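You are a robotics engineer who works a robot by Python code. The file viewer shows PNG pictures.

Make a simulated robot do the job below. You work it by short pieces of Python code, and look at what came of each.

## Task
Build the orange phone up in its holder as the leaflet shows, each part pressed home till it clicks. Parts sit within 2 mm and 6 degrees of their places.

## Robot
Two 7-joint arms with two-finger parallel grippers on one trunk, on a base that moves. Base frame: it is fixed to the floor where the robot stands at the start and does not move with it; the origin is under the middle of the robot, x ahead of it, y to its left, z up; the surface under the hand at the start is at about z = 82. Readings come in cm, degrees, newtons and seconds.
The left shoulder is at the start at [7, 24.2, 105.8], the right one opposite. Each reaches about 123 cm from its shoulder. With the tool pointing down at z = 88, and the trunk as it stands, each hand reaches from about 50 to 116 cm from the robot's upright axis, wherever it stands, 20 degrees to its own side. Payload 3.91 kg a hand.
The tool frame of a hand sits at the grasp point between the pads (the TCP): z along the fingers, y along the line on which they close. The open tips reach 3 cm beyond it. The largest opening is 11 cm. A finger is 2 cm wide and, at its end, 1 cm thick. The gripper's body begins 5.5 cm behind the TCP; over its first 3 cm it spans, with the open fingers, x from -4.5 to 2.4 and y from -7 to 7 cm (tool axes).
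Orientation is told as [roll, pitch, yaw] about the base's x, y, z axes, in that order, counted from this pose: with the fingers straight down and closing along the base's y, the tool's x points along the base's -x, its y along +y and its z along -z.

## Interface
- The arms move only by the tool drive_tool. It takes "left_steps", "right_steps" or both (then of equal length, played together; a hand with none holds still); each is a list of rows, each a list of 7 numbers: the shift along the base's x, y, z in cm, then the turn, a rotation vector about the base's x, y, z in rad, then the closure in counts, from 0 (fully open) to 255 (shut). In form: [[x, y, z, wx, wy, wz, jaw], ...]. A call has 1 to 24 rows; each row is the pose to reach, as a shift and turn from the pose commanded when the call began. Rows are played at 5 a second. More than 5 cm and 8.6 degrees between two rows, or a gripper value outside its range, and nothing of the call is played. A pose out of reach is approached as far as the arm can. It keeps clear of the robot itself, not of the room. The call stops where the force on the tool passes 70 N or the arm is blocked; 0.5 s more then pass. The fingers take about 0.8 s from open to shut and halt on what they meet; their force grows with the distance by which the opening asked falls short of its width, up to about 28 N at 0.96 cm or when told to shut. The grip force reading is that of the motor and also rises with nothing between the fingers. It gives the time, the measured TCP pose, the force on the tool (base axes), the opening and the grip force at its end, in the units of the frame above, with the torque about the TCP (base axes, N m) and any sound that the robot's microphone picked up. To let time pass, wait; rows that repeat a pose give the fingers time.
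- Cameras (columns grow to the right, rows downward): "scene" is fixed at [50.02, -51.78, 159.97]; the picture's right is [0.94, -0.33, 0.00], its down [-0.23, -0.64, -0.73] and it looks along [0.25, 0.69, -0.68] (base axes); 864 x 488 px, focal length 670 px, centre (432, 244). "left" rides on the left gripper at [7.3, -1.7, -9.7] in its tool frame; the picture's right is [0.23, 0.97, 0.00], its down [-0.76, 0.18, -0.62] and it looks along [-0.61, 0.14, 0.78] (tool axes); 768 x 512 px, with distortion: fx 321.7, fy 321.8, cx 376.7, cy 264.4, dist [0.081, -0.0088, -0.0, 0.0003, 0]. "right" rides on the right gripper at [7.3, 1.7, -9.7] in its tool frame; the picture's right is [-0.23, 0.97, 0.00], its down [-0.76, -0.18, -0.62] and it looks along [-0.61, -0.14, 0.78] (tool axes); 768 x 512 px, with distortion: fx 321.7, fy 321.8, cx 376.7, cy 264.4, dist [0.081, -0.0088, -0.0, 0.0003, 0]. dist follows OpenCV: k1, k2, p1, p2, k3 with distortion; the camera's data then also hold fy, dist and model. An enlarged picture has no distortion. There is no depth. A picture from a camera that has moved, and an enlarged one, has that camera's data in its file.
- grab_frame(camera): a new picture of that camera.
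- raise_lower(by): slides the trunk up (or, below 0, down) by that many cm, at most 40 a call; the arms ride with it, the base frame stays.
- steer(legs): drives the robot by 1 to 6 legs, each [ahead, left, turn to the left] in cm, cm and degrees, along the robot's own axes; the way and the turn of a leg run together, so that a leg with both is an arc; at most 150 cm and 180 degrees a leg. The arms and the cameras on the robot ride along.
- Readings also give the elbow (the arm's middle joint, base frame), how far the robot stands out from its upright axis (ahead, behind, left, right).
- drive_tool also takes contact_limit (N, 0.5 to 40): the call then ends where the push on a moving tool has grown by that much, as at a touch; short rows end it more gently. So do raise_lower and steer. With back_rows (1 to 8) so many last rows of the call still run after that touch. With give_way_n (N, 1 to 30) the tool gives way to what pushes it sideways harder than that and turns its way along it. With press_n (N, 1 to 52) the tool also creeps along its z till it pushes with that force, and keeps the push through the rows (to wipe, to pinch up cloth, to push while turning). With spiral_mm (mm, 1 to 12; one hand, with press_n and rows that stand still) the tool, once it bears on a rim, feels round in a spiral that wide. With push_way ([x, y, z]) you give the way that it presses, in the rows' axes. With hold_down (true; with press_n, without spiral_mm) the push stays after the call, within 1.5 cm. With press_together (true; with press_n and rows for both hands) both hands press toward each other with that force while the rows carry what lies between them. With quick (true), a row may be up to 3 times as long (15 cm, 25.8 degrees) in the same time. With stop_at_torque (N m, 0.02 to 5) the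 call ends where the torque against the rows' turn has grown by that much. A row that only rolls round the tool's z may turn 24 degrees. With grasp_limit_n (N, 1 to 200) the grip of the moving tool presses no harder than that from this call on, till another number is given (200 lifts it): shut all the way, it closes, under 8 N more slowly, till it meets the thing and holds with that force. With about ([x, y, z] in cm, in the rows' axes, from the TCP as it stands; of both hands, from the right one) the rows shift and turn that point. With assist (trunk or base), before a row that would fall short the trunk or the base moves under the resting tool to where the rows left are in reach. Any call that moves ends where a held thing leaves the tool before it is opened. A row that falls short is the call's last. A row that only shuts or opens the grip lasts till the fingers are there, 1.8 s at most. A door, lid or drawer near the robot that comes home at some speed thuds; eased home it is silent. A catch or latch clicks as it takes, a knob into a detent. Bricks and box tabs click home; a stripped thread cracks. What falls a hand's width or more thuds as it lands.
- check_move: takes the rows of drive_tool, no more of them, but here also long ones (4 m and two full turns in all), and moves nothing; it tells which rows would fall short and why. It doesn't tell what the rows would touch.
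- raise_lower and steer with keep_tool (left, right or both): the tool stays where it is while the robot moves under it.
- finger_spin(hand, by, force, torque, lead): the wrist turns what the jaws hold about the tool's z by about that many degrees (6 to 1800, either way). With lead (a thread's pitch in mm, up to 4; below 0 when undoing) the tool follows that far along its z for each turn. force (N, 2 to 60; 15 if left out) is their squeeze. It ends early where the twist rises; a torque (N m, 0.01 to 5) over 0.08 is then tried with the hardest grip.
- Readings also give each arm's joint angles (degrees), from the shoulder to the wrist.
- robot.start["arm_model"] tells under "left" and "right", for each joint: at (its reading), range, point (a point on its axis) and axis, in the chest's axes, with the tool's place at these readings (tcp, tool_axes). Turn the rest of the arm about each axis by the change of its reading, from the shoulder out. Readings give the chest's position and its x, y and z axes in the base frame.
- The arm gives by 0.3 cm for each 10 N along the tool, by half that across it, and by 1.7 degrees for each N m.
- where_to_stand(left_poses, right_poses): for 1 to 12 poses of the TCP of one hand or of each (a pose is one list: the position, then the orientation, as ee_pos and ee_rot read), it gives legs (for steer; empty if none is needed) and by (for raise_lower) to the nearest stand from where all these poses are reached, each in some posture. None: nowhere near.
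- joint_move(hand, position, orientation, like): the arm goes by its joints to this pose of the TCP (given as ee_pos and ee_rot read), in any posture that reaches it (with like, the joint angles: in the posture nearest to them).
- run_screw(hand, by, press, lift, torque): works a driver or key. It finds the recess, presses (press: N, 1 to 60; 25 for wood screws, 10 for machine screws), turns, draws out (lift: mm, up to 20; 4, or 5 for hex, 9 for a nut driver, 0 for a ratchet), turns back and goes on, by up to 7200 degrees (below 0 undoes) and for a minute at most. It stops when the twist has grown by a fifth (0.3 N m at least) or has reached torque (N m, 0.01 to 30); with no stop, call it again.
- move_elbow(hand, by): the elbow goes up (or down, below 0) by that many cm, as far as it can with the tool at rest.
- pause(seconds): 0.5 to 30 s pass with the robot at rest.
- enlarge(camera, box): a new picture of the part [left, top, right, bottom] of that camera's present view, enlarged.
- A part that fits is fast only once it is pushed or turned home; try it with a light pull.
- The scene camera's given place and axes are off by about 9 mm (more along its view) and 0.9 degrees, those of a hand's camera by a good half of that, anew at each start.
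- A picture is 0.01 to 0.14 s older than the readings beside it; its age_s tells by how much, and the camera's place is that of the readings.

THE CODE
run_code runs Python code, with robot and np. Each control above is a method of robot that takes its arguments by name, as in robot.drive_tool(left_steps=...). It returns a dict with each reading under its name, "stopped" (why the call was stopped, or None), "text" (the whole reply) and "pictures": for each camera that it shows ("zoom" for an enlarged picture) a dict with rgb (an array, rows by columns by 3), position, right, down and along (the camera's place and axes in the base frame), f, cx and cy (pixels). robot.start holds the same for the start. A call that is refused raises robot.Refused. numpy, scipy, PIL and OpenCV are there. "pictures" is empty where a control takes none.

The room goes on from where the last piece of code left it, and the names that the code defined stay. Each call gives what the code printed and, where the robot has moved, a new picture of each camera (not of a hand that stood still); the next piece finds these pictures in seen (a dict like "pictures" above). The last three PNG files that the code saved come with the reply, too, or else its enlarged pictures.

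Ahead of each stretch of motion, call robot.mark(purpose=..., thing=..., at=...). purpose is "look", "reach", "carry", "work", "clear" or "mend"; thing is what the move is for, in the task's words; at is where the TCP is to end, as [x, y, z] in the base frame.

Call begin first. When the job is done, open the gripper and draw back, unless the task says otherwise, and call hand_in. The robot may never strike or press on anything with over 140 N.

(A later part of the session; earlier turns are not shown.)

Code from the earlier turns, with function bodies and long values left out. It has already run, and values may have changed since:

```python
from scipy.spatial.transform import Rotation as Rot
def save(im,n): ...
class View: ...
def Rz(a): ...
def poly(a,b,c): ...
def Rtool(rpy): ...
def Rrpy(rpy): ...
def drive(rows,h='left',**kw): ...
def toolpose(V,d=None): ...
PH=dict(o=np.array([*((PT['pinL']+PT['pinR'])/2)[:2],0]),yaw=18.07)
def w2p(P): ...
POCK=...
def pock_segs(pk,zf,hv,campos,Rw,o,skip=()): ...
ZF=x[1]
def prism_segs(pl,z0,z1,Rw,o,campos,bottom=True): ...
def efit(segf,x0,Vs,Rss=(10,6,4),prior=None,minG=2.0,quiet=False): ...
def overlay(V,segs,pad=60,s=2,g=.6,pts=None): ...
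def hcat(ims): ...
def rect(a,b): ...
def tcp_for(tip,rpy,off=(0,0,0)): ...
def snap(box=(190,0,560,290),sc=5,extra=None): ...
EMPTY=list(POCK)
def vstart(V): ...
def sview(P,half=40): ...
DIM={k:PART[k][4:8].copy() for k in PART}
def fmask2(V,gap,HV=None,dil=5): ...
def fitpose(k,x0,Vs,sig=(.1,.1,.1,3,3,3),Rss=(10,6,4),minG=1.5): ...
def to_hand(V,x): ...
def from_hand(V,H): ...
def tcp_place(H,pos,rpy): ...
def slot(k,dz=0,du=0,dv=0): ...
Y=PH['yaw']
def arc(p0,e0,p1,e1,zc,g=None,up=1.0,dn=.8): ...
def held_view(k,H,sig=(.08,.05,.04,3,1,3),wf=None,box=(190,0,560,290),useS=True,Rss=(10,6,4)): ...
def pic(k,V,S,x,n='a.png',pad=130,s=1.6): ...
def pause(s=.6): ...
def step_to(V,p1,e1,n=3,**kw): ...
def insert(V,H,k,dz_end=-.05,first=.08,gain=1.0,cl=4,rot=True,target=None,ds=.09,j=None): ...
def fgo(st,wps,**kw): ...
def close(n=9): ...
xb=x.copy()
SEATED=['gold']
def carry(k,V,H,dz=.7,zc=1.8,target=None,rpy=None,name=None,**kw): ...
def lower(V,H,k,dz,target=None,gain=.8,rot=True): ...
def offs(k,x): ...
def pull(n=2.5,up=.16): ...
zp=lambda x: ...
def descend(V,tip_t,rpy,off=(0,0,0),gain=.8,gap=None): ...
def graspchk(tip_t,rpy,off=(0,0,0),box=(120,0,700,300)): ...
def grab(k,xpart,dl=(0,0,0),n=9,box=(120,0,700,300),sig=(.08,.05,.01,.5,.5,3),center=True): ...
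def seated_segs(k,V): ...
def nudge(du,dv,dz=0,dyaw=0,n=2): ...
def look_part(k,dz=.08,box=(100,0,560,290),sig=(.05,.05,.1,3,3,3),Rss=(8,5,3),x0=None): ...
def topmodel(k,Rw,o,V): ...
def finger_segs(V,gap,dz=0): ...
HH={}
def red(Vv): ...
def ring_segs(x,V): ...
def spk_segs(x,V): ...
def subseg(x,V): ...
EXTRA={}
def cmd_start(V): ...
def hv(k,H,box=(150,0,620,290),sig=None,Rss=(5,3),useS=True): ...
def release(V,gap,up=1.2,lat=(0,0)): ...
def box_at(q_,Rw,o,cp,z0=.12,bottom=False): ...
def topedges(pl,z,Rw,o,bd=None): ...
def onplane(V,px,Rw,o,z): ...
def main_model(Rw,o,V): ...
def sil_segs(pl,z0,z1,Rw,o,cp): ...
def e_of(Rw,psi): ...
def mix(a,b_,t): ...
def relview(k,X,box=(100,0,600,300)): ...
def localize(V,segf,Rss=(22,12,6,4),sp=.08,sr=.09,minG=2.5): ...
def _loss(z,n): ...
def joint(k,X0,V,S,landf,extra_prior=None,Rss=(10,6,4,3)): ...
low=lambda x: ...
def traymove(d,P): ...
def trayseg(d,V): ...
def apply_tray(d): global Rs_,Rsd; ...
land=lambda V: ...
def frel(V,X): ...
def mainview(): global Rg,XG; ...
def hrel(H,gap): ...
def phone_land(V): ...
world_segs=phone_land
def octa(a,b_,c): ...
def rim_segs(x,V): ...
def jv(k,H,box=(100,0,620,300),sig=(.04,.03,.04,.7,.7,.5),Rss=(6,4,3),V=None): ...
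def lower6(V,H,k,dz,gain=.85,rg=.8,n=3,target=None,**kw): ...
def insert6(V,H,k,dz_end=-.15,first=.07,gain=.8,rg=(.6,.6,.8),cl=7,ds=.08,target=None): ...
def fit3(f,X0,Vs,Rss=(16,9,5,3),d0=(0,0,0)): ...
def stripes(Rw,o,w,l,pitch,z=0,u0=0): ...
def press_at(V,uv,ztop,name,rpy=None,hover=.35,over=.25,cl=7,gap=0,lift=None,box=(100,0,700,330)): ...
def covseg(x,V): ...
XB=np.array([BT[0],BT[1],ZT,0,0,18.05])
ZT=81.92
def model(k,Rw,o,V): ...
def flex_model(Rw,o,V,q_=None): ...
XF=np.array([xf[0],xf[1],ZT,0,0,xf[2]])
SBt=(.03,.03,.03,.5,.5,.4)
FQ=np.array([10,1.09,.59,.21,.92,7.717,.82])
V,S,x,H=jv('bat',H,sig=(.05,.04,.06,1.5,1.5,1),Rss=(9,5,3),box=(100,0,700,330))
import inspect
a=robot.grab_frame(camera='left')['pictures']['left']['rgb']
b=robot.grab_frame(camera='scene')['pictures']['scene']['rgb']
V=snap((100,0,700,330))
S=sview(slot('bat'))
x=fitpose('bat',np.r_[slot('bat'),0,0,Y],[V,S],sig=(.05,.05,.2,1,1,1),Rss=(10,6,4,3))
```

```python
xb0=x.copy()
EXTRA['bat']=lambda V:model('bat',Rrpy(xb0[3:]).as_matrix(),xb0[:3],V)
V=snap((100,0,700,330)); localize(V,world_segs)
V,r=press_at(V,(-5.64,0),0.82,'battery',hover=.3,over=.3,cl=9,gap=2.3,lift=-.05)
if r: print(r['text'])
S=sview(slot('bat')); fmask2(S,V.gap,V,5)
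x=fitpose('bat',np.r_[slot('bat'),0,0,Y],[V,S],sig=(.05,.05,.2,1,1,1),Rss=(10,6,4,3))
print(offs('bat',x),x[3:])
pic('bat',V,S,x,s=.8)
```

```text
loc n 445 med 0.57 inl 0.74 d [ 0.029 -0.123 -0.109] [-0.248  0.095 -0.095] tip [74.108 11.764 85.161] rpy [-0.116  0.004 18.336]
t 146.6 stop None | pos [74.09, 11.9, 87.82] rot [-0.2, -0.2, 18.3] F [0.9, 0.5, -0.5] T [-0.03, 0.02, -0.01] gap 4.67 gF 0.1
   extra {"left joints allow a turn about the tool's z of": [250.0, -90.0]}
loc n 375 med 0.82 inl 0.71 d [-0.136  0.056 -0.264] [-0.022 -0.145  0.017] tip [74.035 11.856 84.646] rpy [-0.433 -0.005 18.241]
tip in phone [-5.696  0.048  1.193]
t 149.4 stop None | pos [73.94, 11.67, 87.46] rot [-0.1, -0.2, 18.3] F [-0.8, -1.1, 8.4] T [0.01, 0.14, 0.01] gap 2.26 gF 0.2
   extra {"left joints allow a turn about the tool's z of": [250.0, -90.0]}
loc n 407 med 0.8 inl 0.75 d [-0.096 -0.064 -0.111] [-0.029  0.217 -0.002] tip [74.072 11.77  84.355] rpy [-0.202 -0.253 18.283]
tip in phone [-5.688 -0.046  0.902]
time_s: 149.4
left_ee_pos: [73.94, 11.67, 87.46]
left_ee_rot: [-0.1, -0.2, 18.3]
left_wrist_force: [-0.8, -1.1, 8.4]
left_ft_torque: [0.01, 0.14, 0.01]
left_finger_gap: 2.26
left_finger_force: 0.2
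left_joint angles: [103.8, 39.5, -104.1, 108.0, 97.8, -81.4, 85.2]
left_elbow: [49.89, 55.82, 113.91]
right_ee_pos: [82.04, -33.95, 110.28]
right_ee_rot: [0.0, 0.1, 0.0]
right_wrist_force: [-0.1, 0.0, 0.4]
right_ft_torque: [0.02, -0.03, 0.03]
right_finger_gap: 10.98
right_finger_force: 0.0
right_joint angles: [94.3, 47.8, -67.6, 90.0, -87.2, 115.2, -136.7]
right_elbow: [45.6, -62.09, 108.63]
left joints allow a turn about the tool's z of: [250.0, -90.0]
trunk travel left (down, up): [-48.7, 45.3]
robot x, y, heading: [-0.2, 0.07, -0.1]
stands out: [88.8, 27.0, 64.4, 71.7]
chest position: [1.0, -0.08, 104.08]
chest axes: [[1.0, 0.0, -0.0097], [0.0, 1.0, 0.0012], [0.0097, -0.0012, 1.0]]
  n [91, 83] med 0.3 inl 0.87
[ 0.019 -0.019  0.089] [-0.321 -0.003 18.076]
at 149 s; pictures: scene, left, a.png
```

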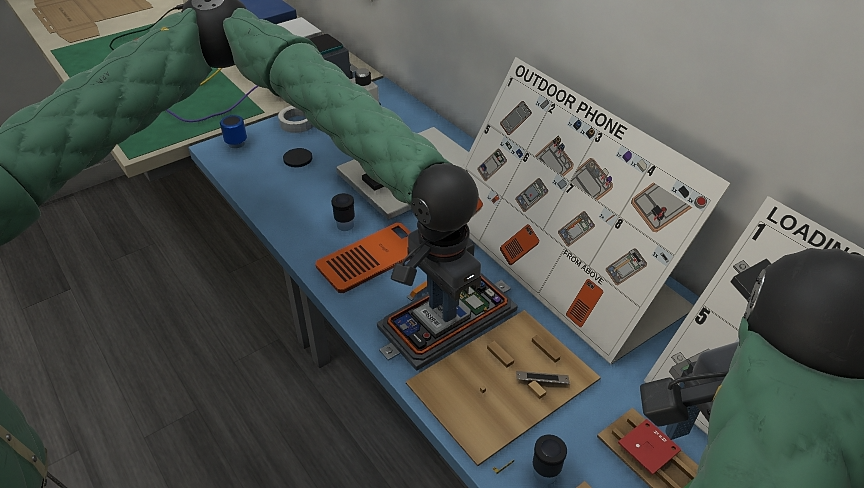

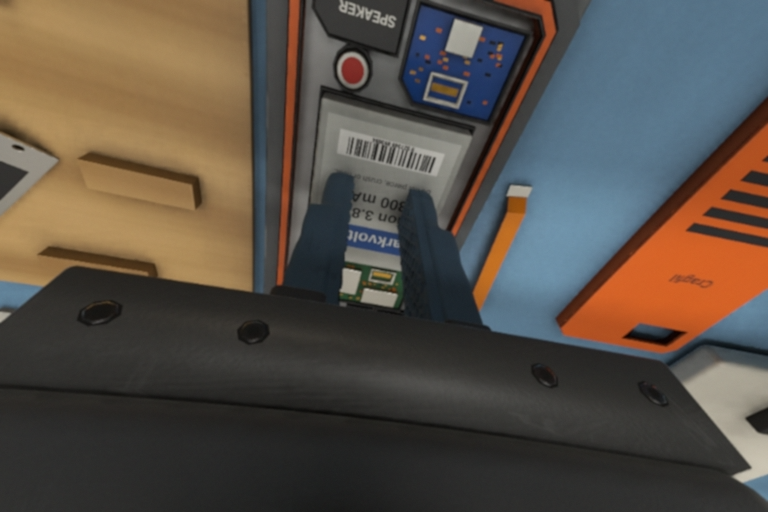

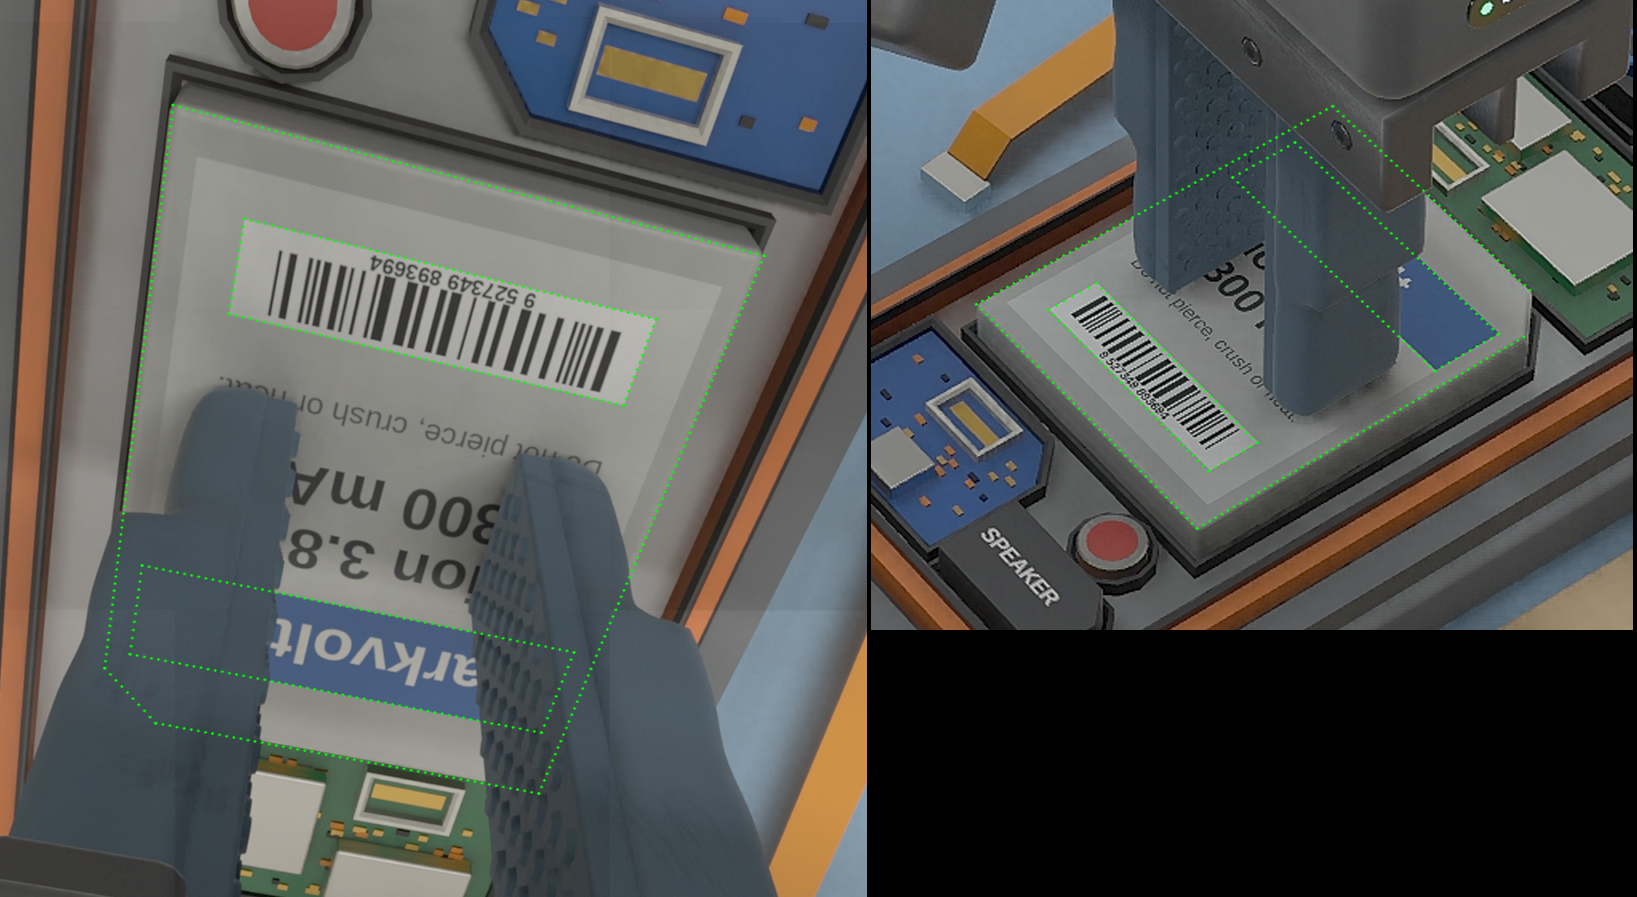

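```python
_model4=model
def model(k,Rw,o,V):
    if k=='flex': return flex_model(Rw,o,V)
    return _model4(k,Rw,o,V)
POCK['flex']=np.array([-5.644,1.405,10,1.1,.1])
EXTRA.pop('flex')
localize(V,world_segs)
S=sview(XF[:3]); fmask2(S,V.gap,V,5)
xf=fitpose('flex',XF,[V],sig=(.1,.1,.02,.3,.3,2))
print(XF,xf)
save(overlay(V,model('flex',Rrpy(xf[3:]).as_matrix(),xf[:3],V),250,1),'a.png')
save(S.img,'b.png')
print(w2p(xf[:3]))
```

```text
loc n 332 med 0.53 inl 0.75 d [ 0.106 -0.005  0.019] [-0.009  0.167 -0.009] tip [74.069 11.78  84.355] rpy [ 0.009 -0.261 18.412]
  n [85] med 0.14 inl 1.0
[75.178 20.175 81.92   0.     0.    25.476] [75.149 20.207 81.92  -0.263  0.045 25.501]
[[-2.044  7.64  81.92 ]]
at 149 s; pictures: a.png, b.png
```

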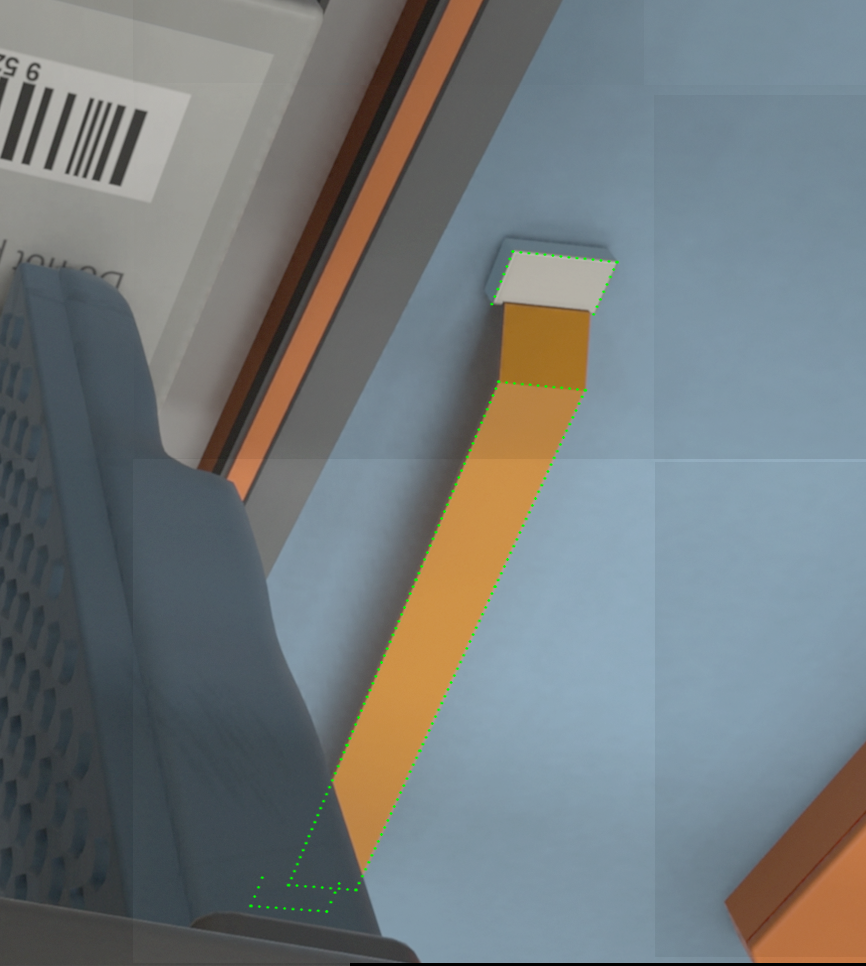

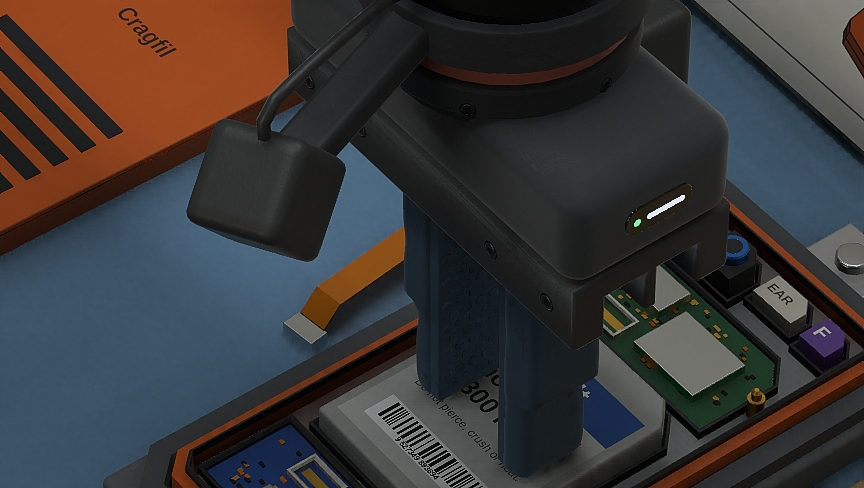

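```python
XF=np.r_[(XF[:3]+xf[:3])/2,0,0,25.49]
EXTRA['flex']=lambda V:flex_model(Rz(XF[5]),XF[:3],V)
rpyF=[0,0,25.49]; tipF=np.r_[XF[:2],ZT+.82-.16]
robot.mark(purpose='reach',thing='flex cable',at=tcp_for(tipF,rpyF).tolist())
p0,e0=cmd_start(V); p1=tcp_for(tipF+[0,0,1.1],rpyF)
w_=arc(p0,e0,p1,rpyF,p0[2]+1.1,up=.7,dn=.9); w_[2]=(w_[2][0],w_[2][1],1.85)
r=fgo((p0,e0),w_,v=1.3)
V,err=graspchk(tipF,rpyF,box=(100,0,740,330))
save(overlay(V,world_segs(V)+finger_segs(V,V.gap,-err[2]),10,.5),'a.png')
```

```text
t 151.7 stop None | pos [75.24, 20.17, 86.92] rot [-0.2, 0.5, 25.0] F [1.1, 0.5, -0.8] T [-0.01, -0.01, -0.03] gap 1.76 gF 0.0
   extra {"left joints allow a turn about the tool's z of": [250.0, -90.0]}
loc n 560 med 0.66 inl 0.74 d [-0.027 -0.016 -0.029] [-0.066  0.041 -0.023] tip [75.188 20.218 83.69 ] rpy [-0.269  0.46  25.012]
err [0.033 0.014 1.11 ]
at 152 s; pictures: scene, left, a.png
```

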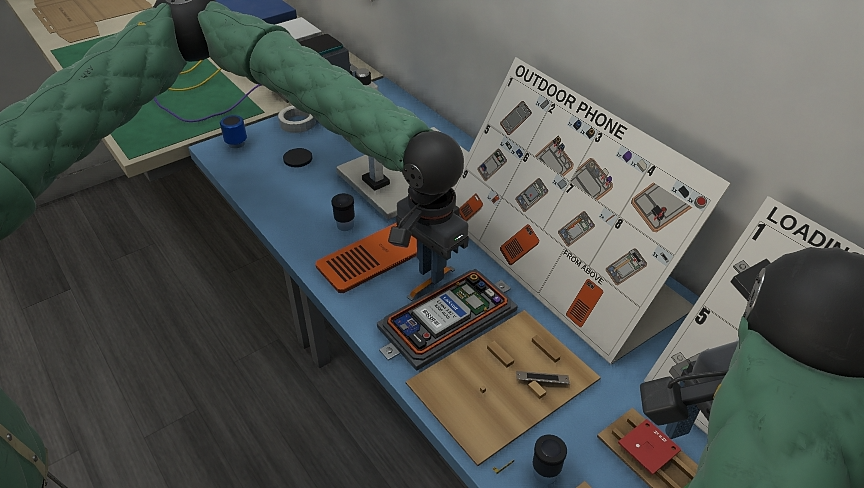

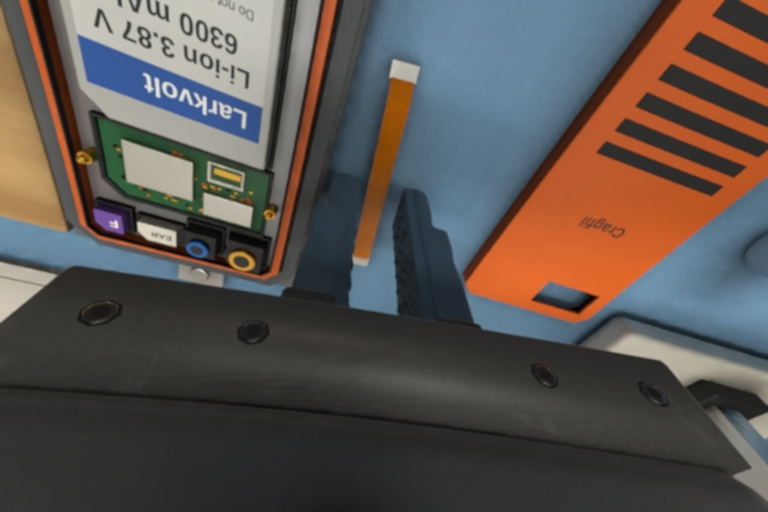

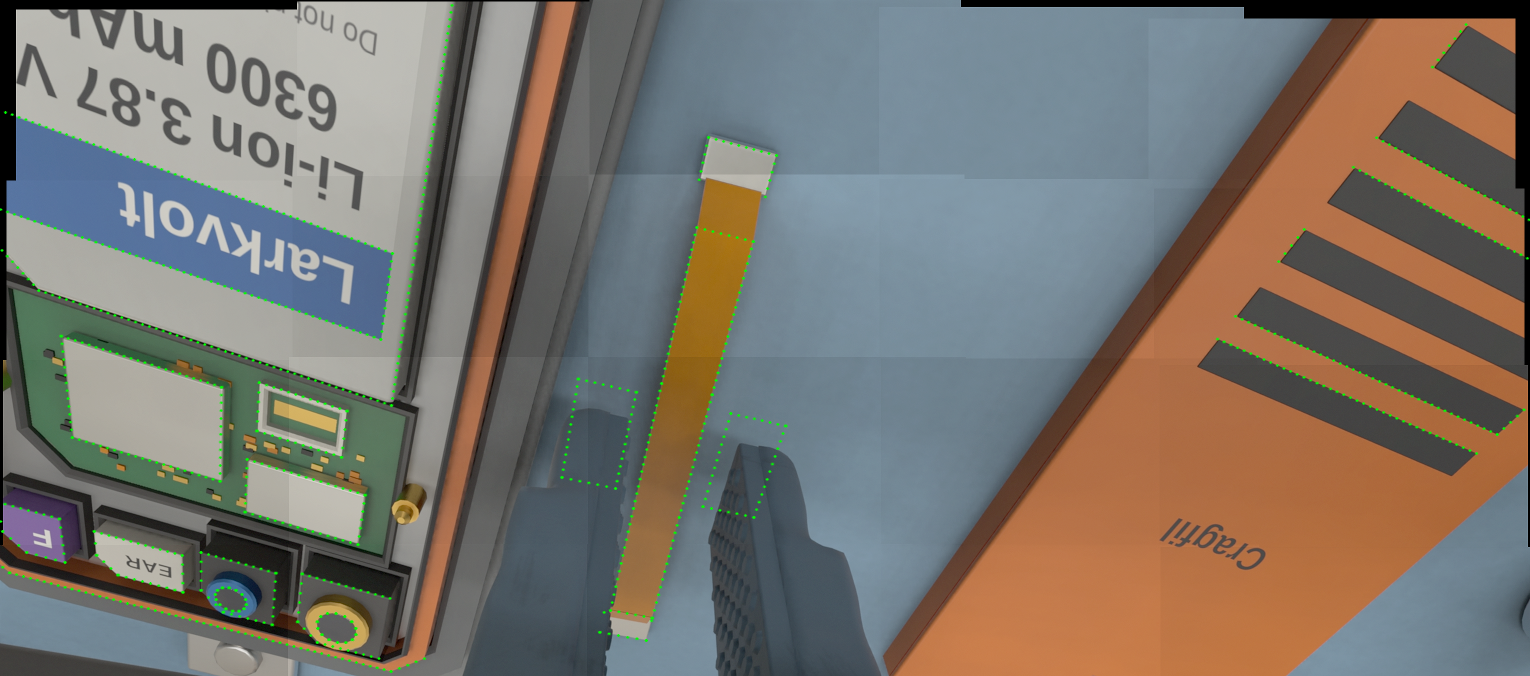

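```python
Vf1=V
descend(V,tipF,rpyF)
V,err=graspchk(tipF,rpyF,box=(100,0,740,330)); Vf2=V
S=sview(XF[:3]); fmask2(S,V.gap,V,5); 
mk=V.mask.copy(); fmask2(V,V.gap); fmask2(Vf1,Vf1.gap)
q=efit(lambda x,V_:flex_model(Rz(x[2]),np.r_[x[:2],ZT],V_,x[3:]),np.r_[XF[:2],XF[5],FQ],[Vf1,V,S],(8,5,3)); print(q,XF,FQ)
V.mask=mk
f_=lambda V_:flex_model(Rz(q[2]),np.r_[q[:2],ZT],V_,q[3:])+finger_segs(V,V.gap)
save(hcat([overlay(V,f_(V),100,.8),overlay(S,f_(S),60,2.2)]),'a.png')
```

```text
t 152.7 stop None | pos [75.18, 20.13, 85.53] rot [-0.1, -0.2, 25.6] F [-0.2, 0.7, 0.0] T [0.0, -0.02, 0.02] gap 1.76 gF 0.1
   extra {"left joints allow a turn about the tool's z of": [250.0, -90.0]}
loc n 508 med 0.71 inl 0.79 d [0.014 0.045 0.012] [-0.042  0.141 -0.014] tip [75.198 20.208 82.455] rpy [-0.146 -0.179 25.529]
err [ 0.038  0.001 -0.125]
  n [85, 86, 28] med 0.15 inl 0.99
[     75.167      20.19       25.44       10.032   -2389.952 -170354.255       0.181       0.916       7.724       0.818] [75.164 20.191 81.92   0.     0.    25.49 ] [10.     1.09   0.59   0.21   0.92   7.717  0.82 ]
at 153 s; pictures: scene, left
```

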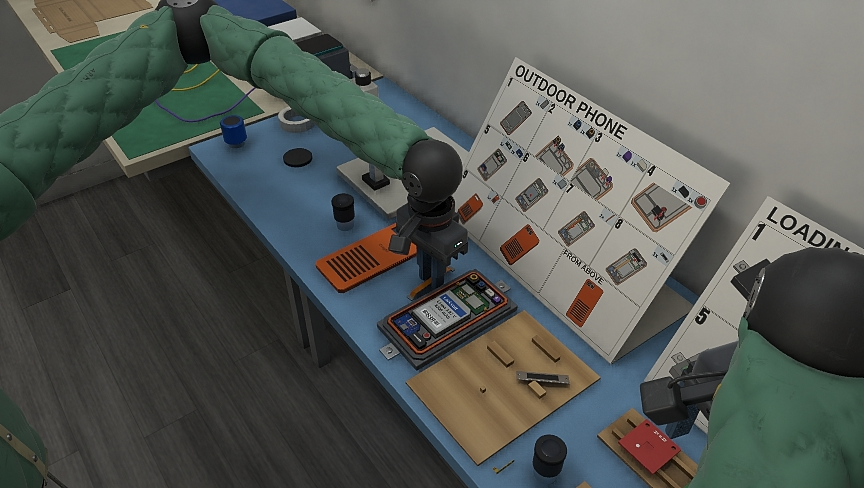

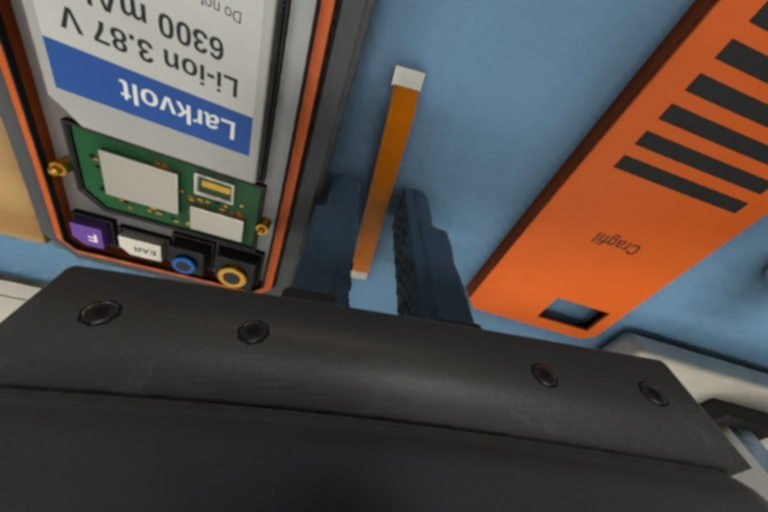

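```python
vs={k_:v_ for k_,v_ in globals().items() if isinstance(v_,View)}
for k_,v_ in vs.items(): print(k_,v_.cam,v_.img.shape,np.round(v_.pose()[1],1))
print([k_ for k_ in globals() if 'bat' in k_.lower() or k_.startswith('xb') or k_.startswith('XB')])
```

```text
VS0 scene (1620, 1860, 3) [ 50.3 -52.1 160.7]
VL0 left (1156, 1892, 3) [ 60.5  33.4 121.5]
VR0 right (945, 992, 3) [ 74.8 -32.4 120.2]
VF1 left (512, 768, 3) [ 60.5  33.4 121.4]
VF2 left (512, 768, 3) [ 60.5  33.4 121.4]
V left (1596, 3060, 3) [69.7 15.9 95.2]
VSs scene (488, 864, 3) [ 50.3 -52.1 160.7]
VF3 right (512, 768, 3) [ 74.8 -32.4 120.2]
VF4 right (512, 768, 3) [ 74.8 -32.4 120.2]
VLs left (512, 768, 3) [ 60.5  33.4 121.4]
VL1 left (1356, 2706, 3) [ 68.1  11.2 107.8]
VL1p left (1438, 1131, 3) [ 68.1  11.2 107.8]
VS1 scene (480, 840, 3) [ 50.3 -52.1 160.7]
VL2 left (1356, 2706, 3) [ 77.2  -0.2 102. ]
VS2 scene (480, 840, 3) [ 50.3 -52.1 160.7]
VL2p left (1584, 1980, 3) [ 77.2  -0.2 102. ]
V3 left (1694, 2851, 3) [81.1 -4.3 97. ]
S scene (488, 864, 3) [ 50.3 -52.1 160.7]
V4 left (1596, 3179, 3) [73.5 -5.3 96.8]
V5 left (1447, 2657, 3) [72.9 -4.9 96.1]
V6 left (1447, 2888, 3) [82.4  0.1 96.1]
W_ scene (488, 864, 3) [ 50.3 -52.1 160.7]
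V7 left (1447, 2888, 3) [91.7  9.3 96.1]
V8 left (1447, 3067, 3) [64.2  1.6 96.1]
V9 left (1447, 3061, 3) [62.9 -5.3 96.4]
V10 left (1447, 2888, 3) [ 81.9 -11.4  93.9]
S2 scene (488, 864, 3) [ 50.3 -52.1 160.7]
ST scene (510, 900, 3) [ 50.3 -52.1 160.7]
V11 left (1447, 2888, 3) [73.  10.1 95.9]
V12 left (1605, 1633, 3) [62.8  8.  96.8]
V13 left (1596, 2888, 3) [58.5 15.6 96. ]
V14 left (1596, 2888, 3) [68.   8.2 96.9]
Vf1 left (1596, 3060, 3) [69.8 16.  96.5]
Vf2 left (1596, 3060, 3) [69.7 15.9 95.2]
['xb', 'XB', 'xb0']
at 153 s; pictures: none, as the robot has not moved
```

```python
print(xb,XB)
XBp=np.array(XB,float)
ims=[]
for n_ in ['VS0','VL0','VL1','V8','V11','V12','V13']:
    v_=vs[n_]
    try:
        sg=prism_segs(poly(*DIM['bat'][:3]),0,.80,Rrpy(XBp[3:6]).as_matrix(),XBp[:3],v_.pose()[1])
        im=overlay(v_,sg,40,1); print(n_,im.shape); s_=min(3,700/max(im.shape[:2])); ims.append(overlay(v_,sg,40,s_))
    except Exception as e: print(n_,e)
save(hcat(ims[:3]),'a.png'); save(hcat(ims[3:]),'b.png')
save(overlay(vs['V11'],pock_segs(POCK['bat'],ZF,.21,vs['V11'].pose()[1],Rz(Y),PH['o']),60,.7),'c.png')
```

```text
[  79.394   -7.607   82.319    0.434   -0.367 -125.564] [64.415 19.237 81.92   0.     0.    18.05 ]
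VS0 (352, 415, 3)
VL0 (267, 537, 3)
VL1 (403, 644, 3)
V8 OpenCV(4.12.0) /io/opencv/modules/imgproc/src/resize.cpp:4208: error: (-215:Assertion failed) !ssize.empty() in function 'resize'

V11 OpenCV(4.12.0) /io/opencv/modules/imgproc/src/resize.cpp:4208: error: (-215:Assertion failed) !ssize.empty() in function 'resize'

V12 (918, 1059, 3)
V13 (958, 885, 3)
at 153 s; pictures: b.png, c.png
```

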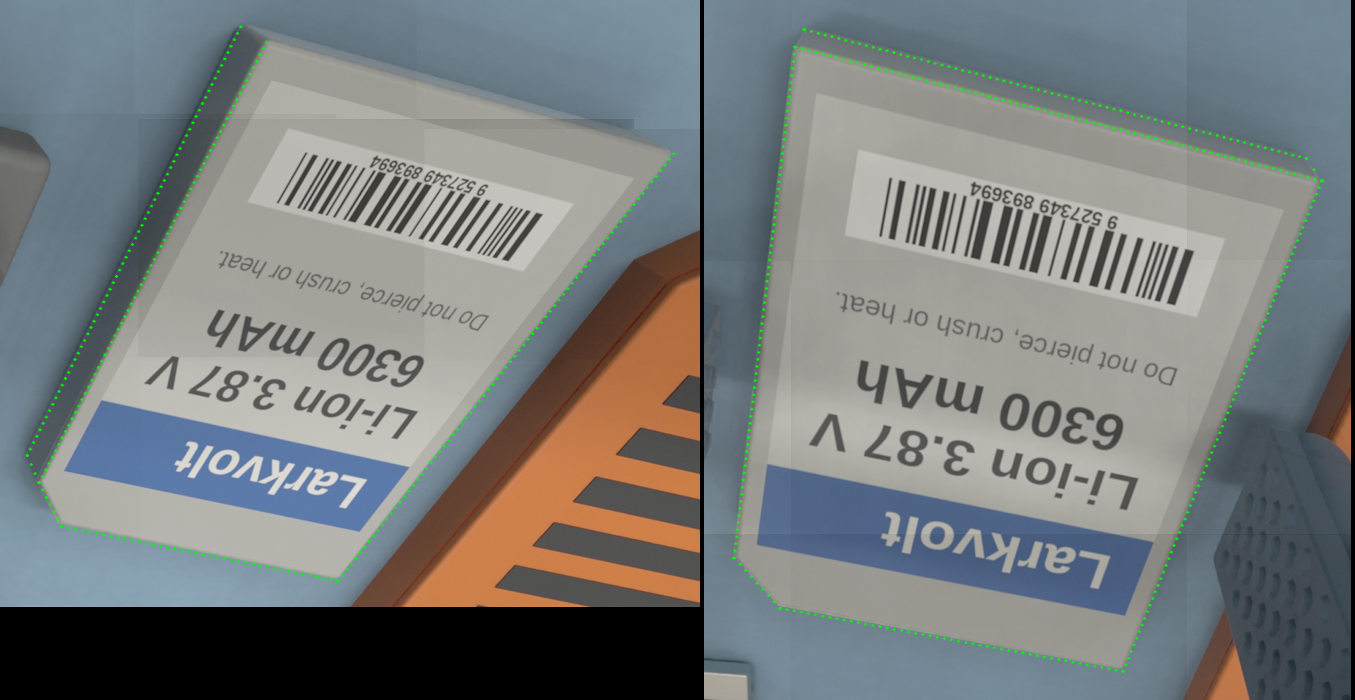

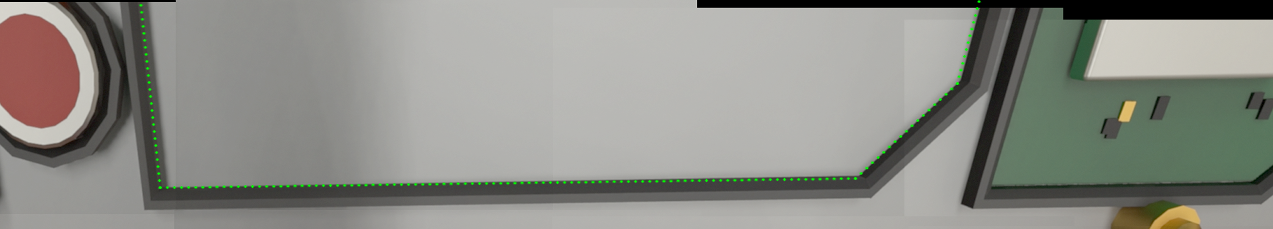

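```python
def bot(x,V_):
    s_=prism_segs(poly(*DIM['bat'][:3]),x[0],.80,Rrpy(XBp[3:6]).as_matrix(),XBp[:3],V_.pose()[1]); return [s_[i] for i in range(1,len(s_),3)]
for n_ in ['V12','V13','VL1','VS0']:
    try: print(n_,efit(bot,[-.07],[vs[n_]],(5,3,3),minG=1.))
    except Exception as e: print(n_,e)
e=topedges(rect(.59,1.09)+[-(10.03-.59)/2,0],.19,Rz(25.44),XF[:3])+topedges(rect(.59,1.09)+[-(10.03-.59)/2,0],-.07,Rz(25.44),XF[:3])
save(hcat([overlay(S,e,25,6),overlay(V,e,40,3)]),'a.png')
```

```text
n [10] med 0.22 inl 1.0
V12 [-0.071]
  n [14] med 0.09 inl 1.0
V13 [-0.135]
  n [5] med 0.14 inl 0.8
VL1 [-0.131]
  n [28] med 0.63 inl 1.0
VS0 [0.012]
at 153 s; pictures: a.png
```

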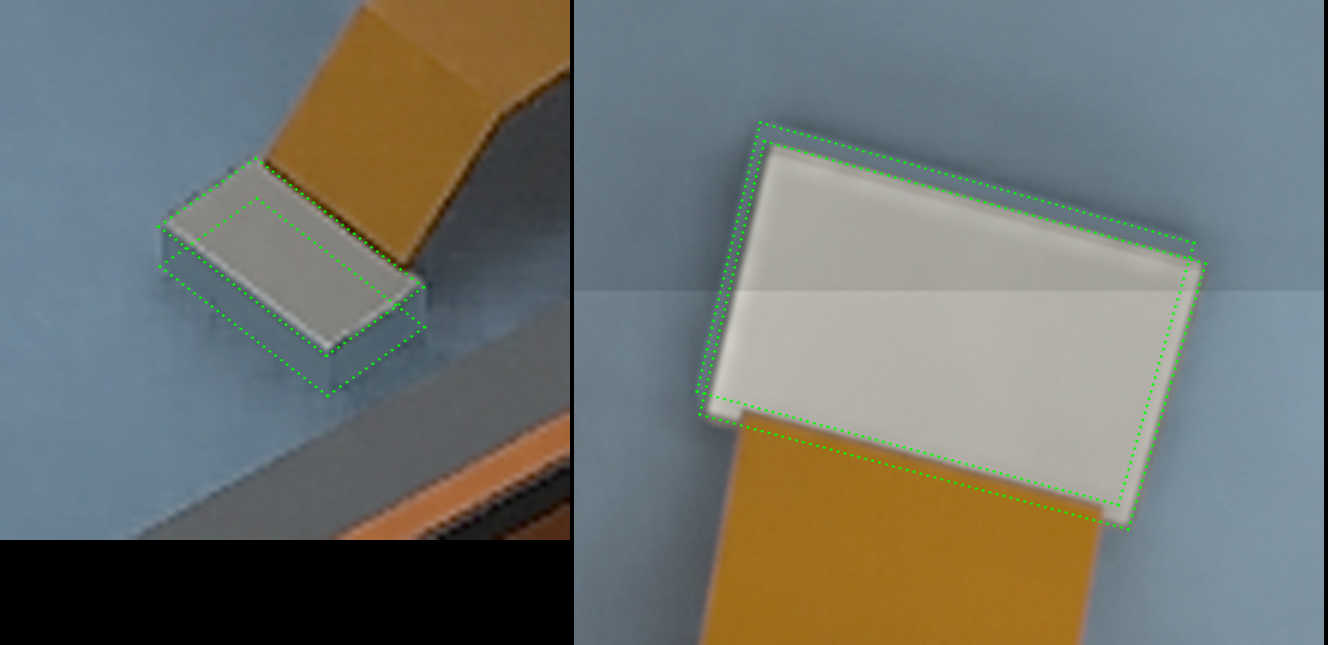

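```python
FQ=np.array([10.02,1.09,.59,.2,.916,7.72,.82])
EXTRA.pop('flex')
XF[5]=25.45
r=drive([[0,0,.09,0,0,0,255.]],grasp_limit_n=9)
V=snap((100,0,740,330)); localize(V,world_segs)
H=to_hand(V,XF); H[0][1]=0
RH=Rtool([0,0,0]).T
V,S,x,H=jv('flex',H,sig=(.08,.05,.05,1.5,1,1),V=V)
print(x); hrel(H,V.gap)
pic('flex',V,S,x,s=.9)
```

```text
t 153.9 stop None | pos [75.22, 20.1, 85.65] rot [0.0, -0.1, 25.6] F [-0.3, -0.3, 0.1] T [0.0, -0.02, 0.01] gap 0.83 gF 19.1
   extra {"left joints allow a turn about the tool's z of": [250.0, -90.0]}
loc n 413 med 0.78 inl 0.77 d [-0.073 -0.072 -0.108] [-0.019  0.053 -0.122] tip [75.14  20.205 82.53 ] rpy [-0.06  -0.028 25.549]
loc n 413 med 0.78 inl 0.77 d [-0.073 -0.072 -0.108] [-0.019  0.053 -0.122] tip [75.14  20.205 82.53 ] rpy [-0.06  -0.028 25.549]
n 608 63 35 med 0.43692946722455117 0.10362325871568953 0.09688360489899835 d [ 0.024 -0.146 -0.13 ] [-0.039  0.028 -0.128]
in hand [-0.039 -0.012  3.713] moved [-0.004 -0.012 -0.007] [ 0.394  0.227 -0.101]
OFFSET [ 3.61   6.222 -1.516] rot [-0.347  0.097  7.439] tip z -0.913
[75.162 20.197 81.937 -0.339  0.119 25.528]
pad corners in part
 [[ 0.958 -0.406  0.605]
 [-1.042 -0.406  0.596]
 [ 0.958  0.424  0.61 ]
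 [-1.042  0.424  0.601]]
tilt [ 0.334 -0.255 -0.002]
at 154 s; pictures: scene, left, a.png
```

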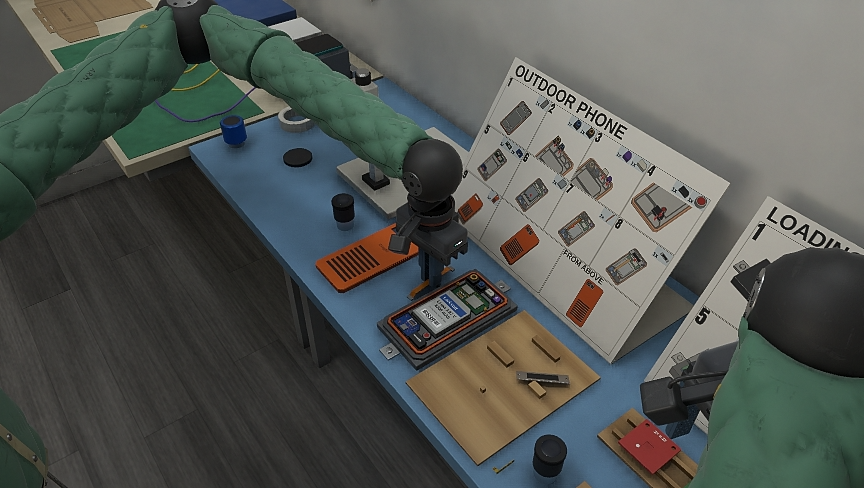

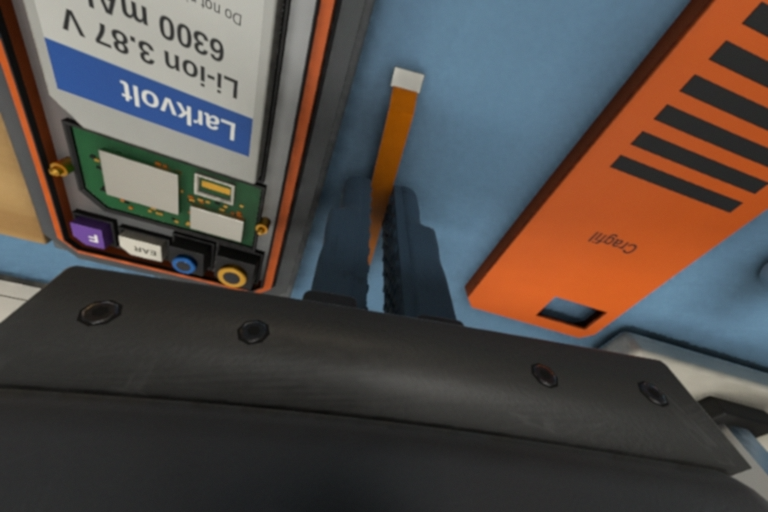

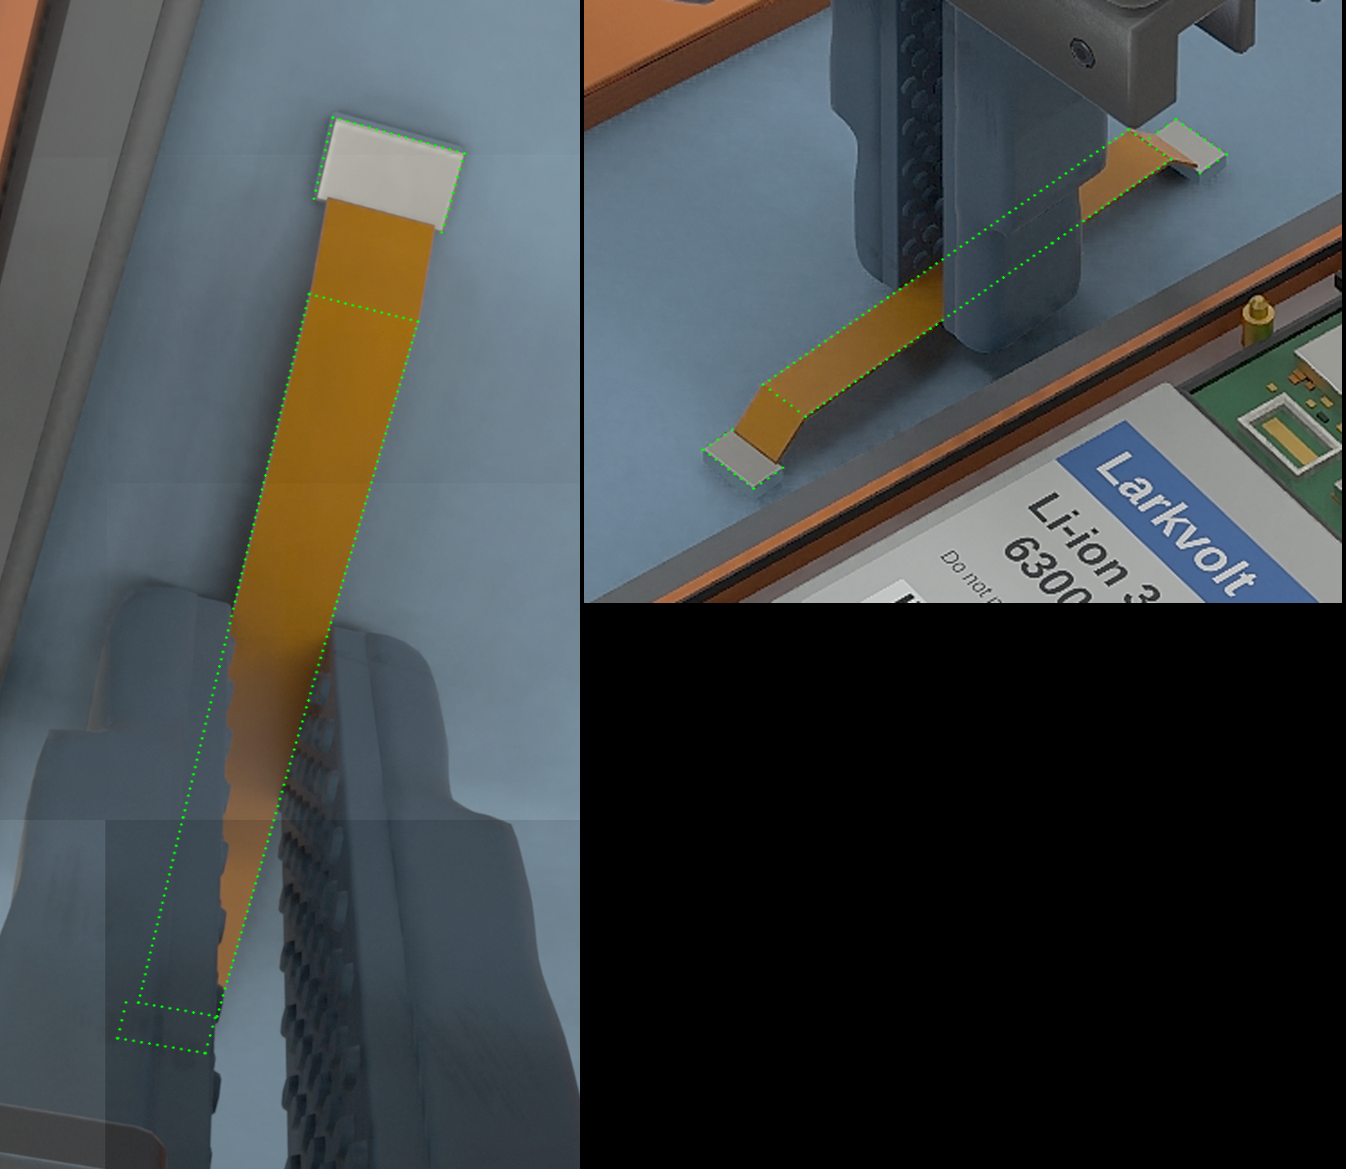

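```python
TGF=slot('flex',.21)
r=carry('flex',V,H,dz=.7,zc=1.0,target=TGF,name='flex cable',up=2.7,dn=.6)
V,S,x,H=jv('flex',H,sig=(.04,.03,.04,1,.5,.4),box=(100,0,700,330))
pic('flex',V,S,x,s=.9)
```

```text
[-0.005 -0.136 25.526] [ 0.334 -0.255 18.086] 8 every row is in reach
t 155.9 stop None | pos [73.55, 13.06, 88.21] rot [0.5, -0.3, 18.4] F [-0.3, -0.1, -0.3] T [-0.01, -0.02, -0.02] gap 0.83 gF 18.8
   extra {"left joints allow a turn about the tool's z of": [250.0, -90.0]}
loc n 233 med 0.71 inl 0.74 d [ 0.003 -0.075 -0.063] [-0.037  0.107 -0.099] tip [73.534 13.101 85.066] rpy [ 0.465 -0.242 18.287]
n 432 70 42 med 0.41132144784816627 0.5781344831735755 0.23620061372980905 d [ 0.043 -0.021 -0.051] [-0.027  0.096 -0.091]
in hand [-0.047  0.001  3.724] moved [-0.008  0.014  0.011] [-1.148 -0.344  0.184]
OFFSET [-0.115 -0.01   1.004] rot [ 1.336 -0.289  0.032] tip z 1.619
at 156 s; pictures: scene, left, a.png
```

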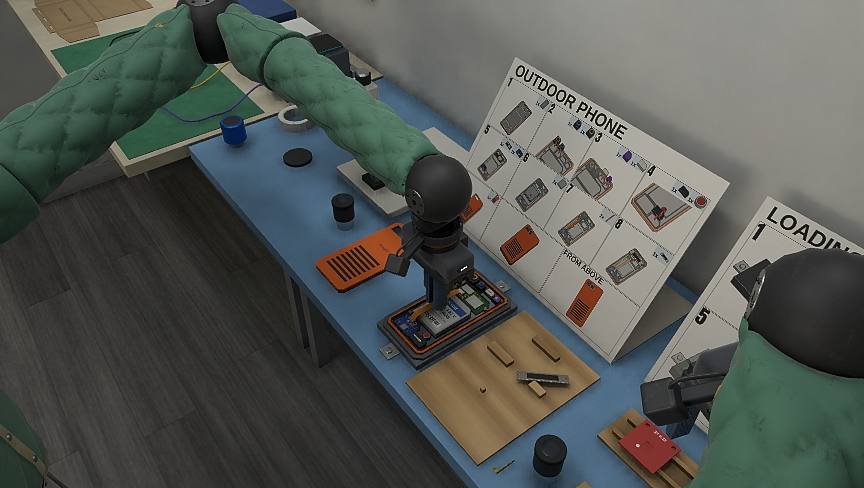

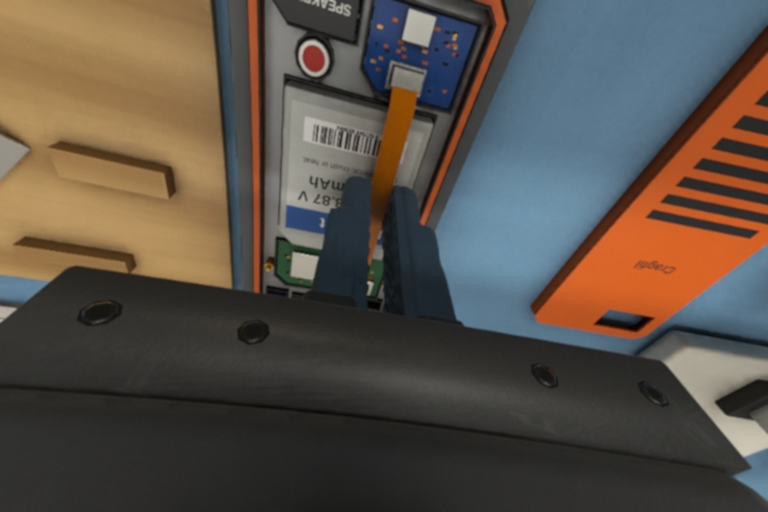

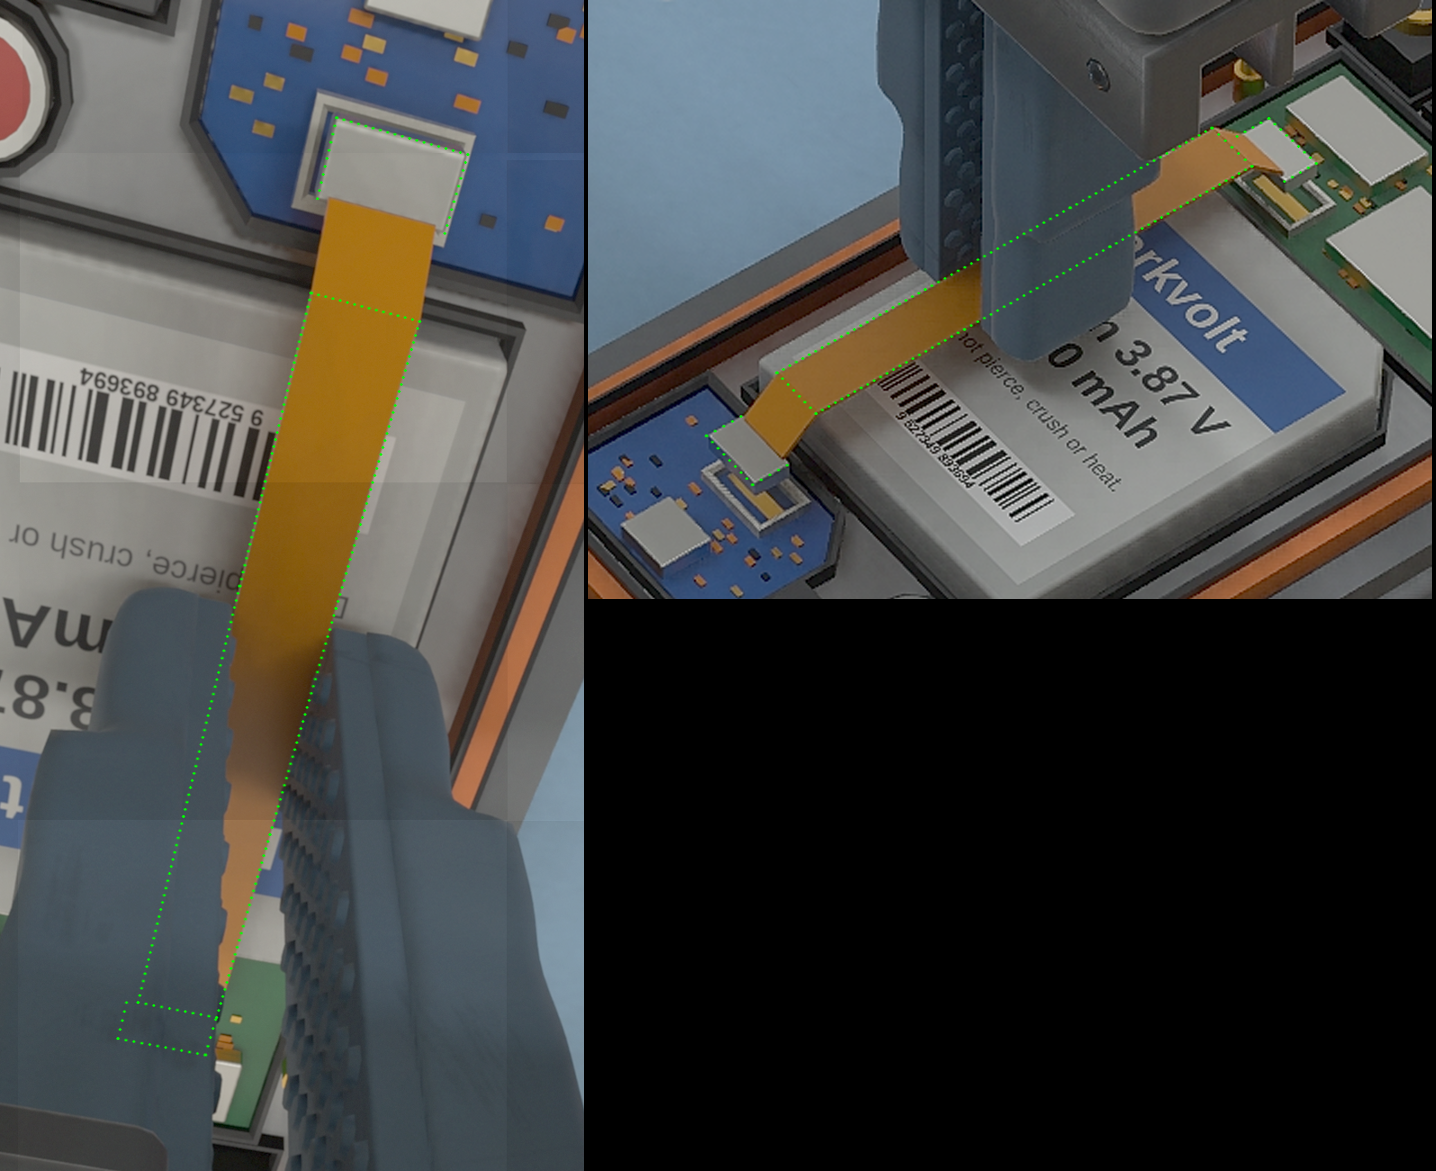

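```python
def hmean(Hs): return np.mean([h_[0] for h_ in Hs],0),Rot.from_matrix([h_[1] for h_ in Hs]).mean().as_matrix()
H=hmean([HH['flex'][1],HH['flex'][1],HH['flex'][2]])
x=from_hand(V,H); print(offs('flex',x),x[3:])
r=lower6(V,H,'flex',.38,target=TGF)
V,S,x,H=jv('flex',H,sig=(.015,.015,.015,.3,.2,.15),box=(100,0,700,330),Rss=(4,3,2))
pic('flex',V,S,x,s=.9)
```

```text
[-0.12  -0.019  1.012] [ 0.569 -0.063 18.242]
cmd [ 0.092  0.047 -0.422] [-0.448 -0.094 -0.122]
t 156.9 stop None | pos [73.82, 13.19, 87.76] rot [-0.2, -0.3, 18.4] F [-0.6, 0.0, -0.5] T [-0.01, 0.01, 0.01] gap 0.83 gF 19.0
   extra {"left joints allow a turn about the tool's z of": [250.0, -90.0]}
loc n 225 med 0.62 inl 0.75 d [-0.054 -0.039 -0.091] [-0.09  -0.096 -0.161] tip [73.709 13.224 84.608] rpy [-0.176 -0.26  18.295]
n 412 59 44 med 0.30014806971162633 0.29875612947576413 0.28283566018309325 d [-0.007 -0.007 -0.077] [-0.083 -0.11  -0.163]
in hand [-0.045 -0.01   3.722] moved [-0.003 -0.003  0.005] [ 0.036 -0.007 -0.044]
OFFSET [0.09  0.032 0.541] rot [-0.108 -0.112  0.204] tip z 1.152
at 157 s; pictures: scene, left, a.png
```

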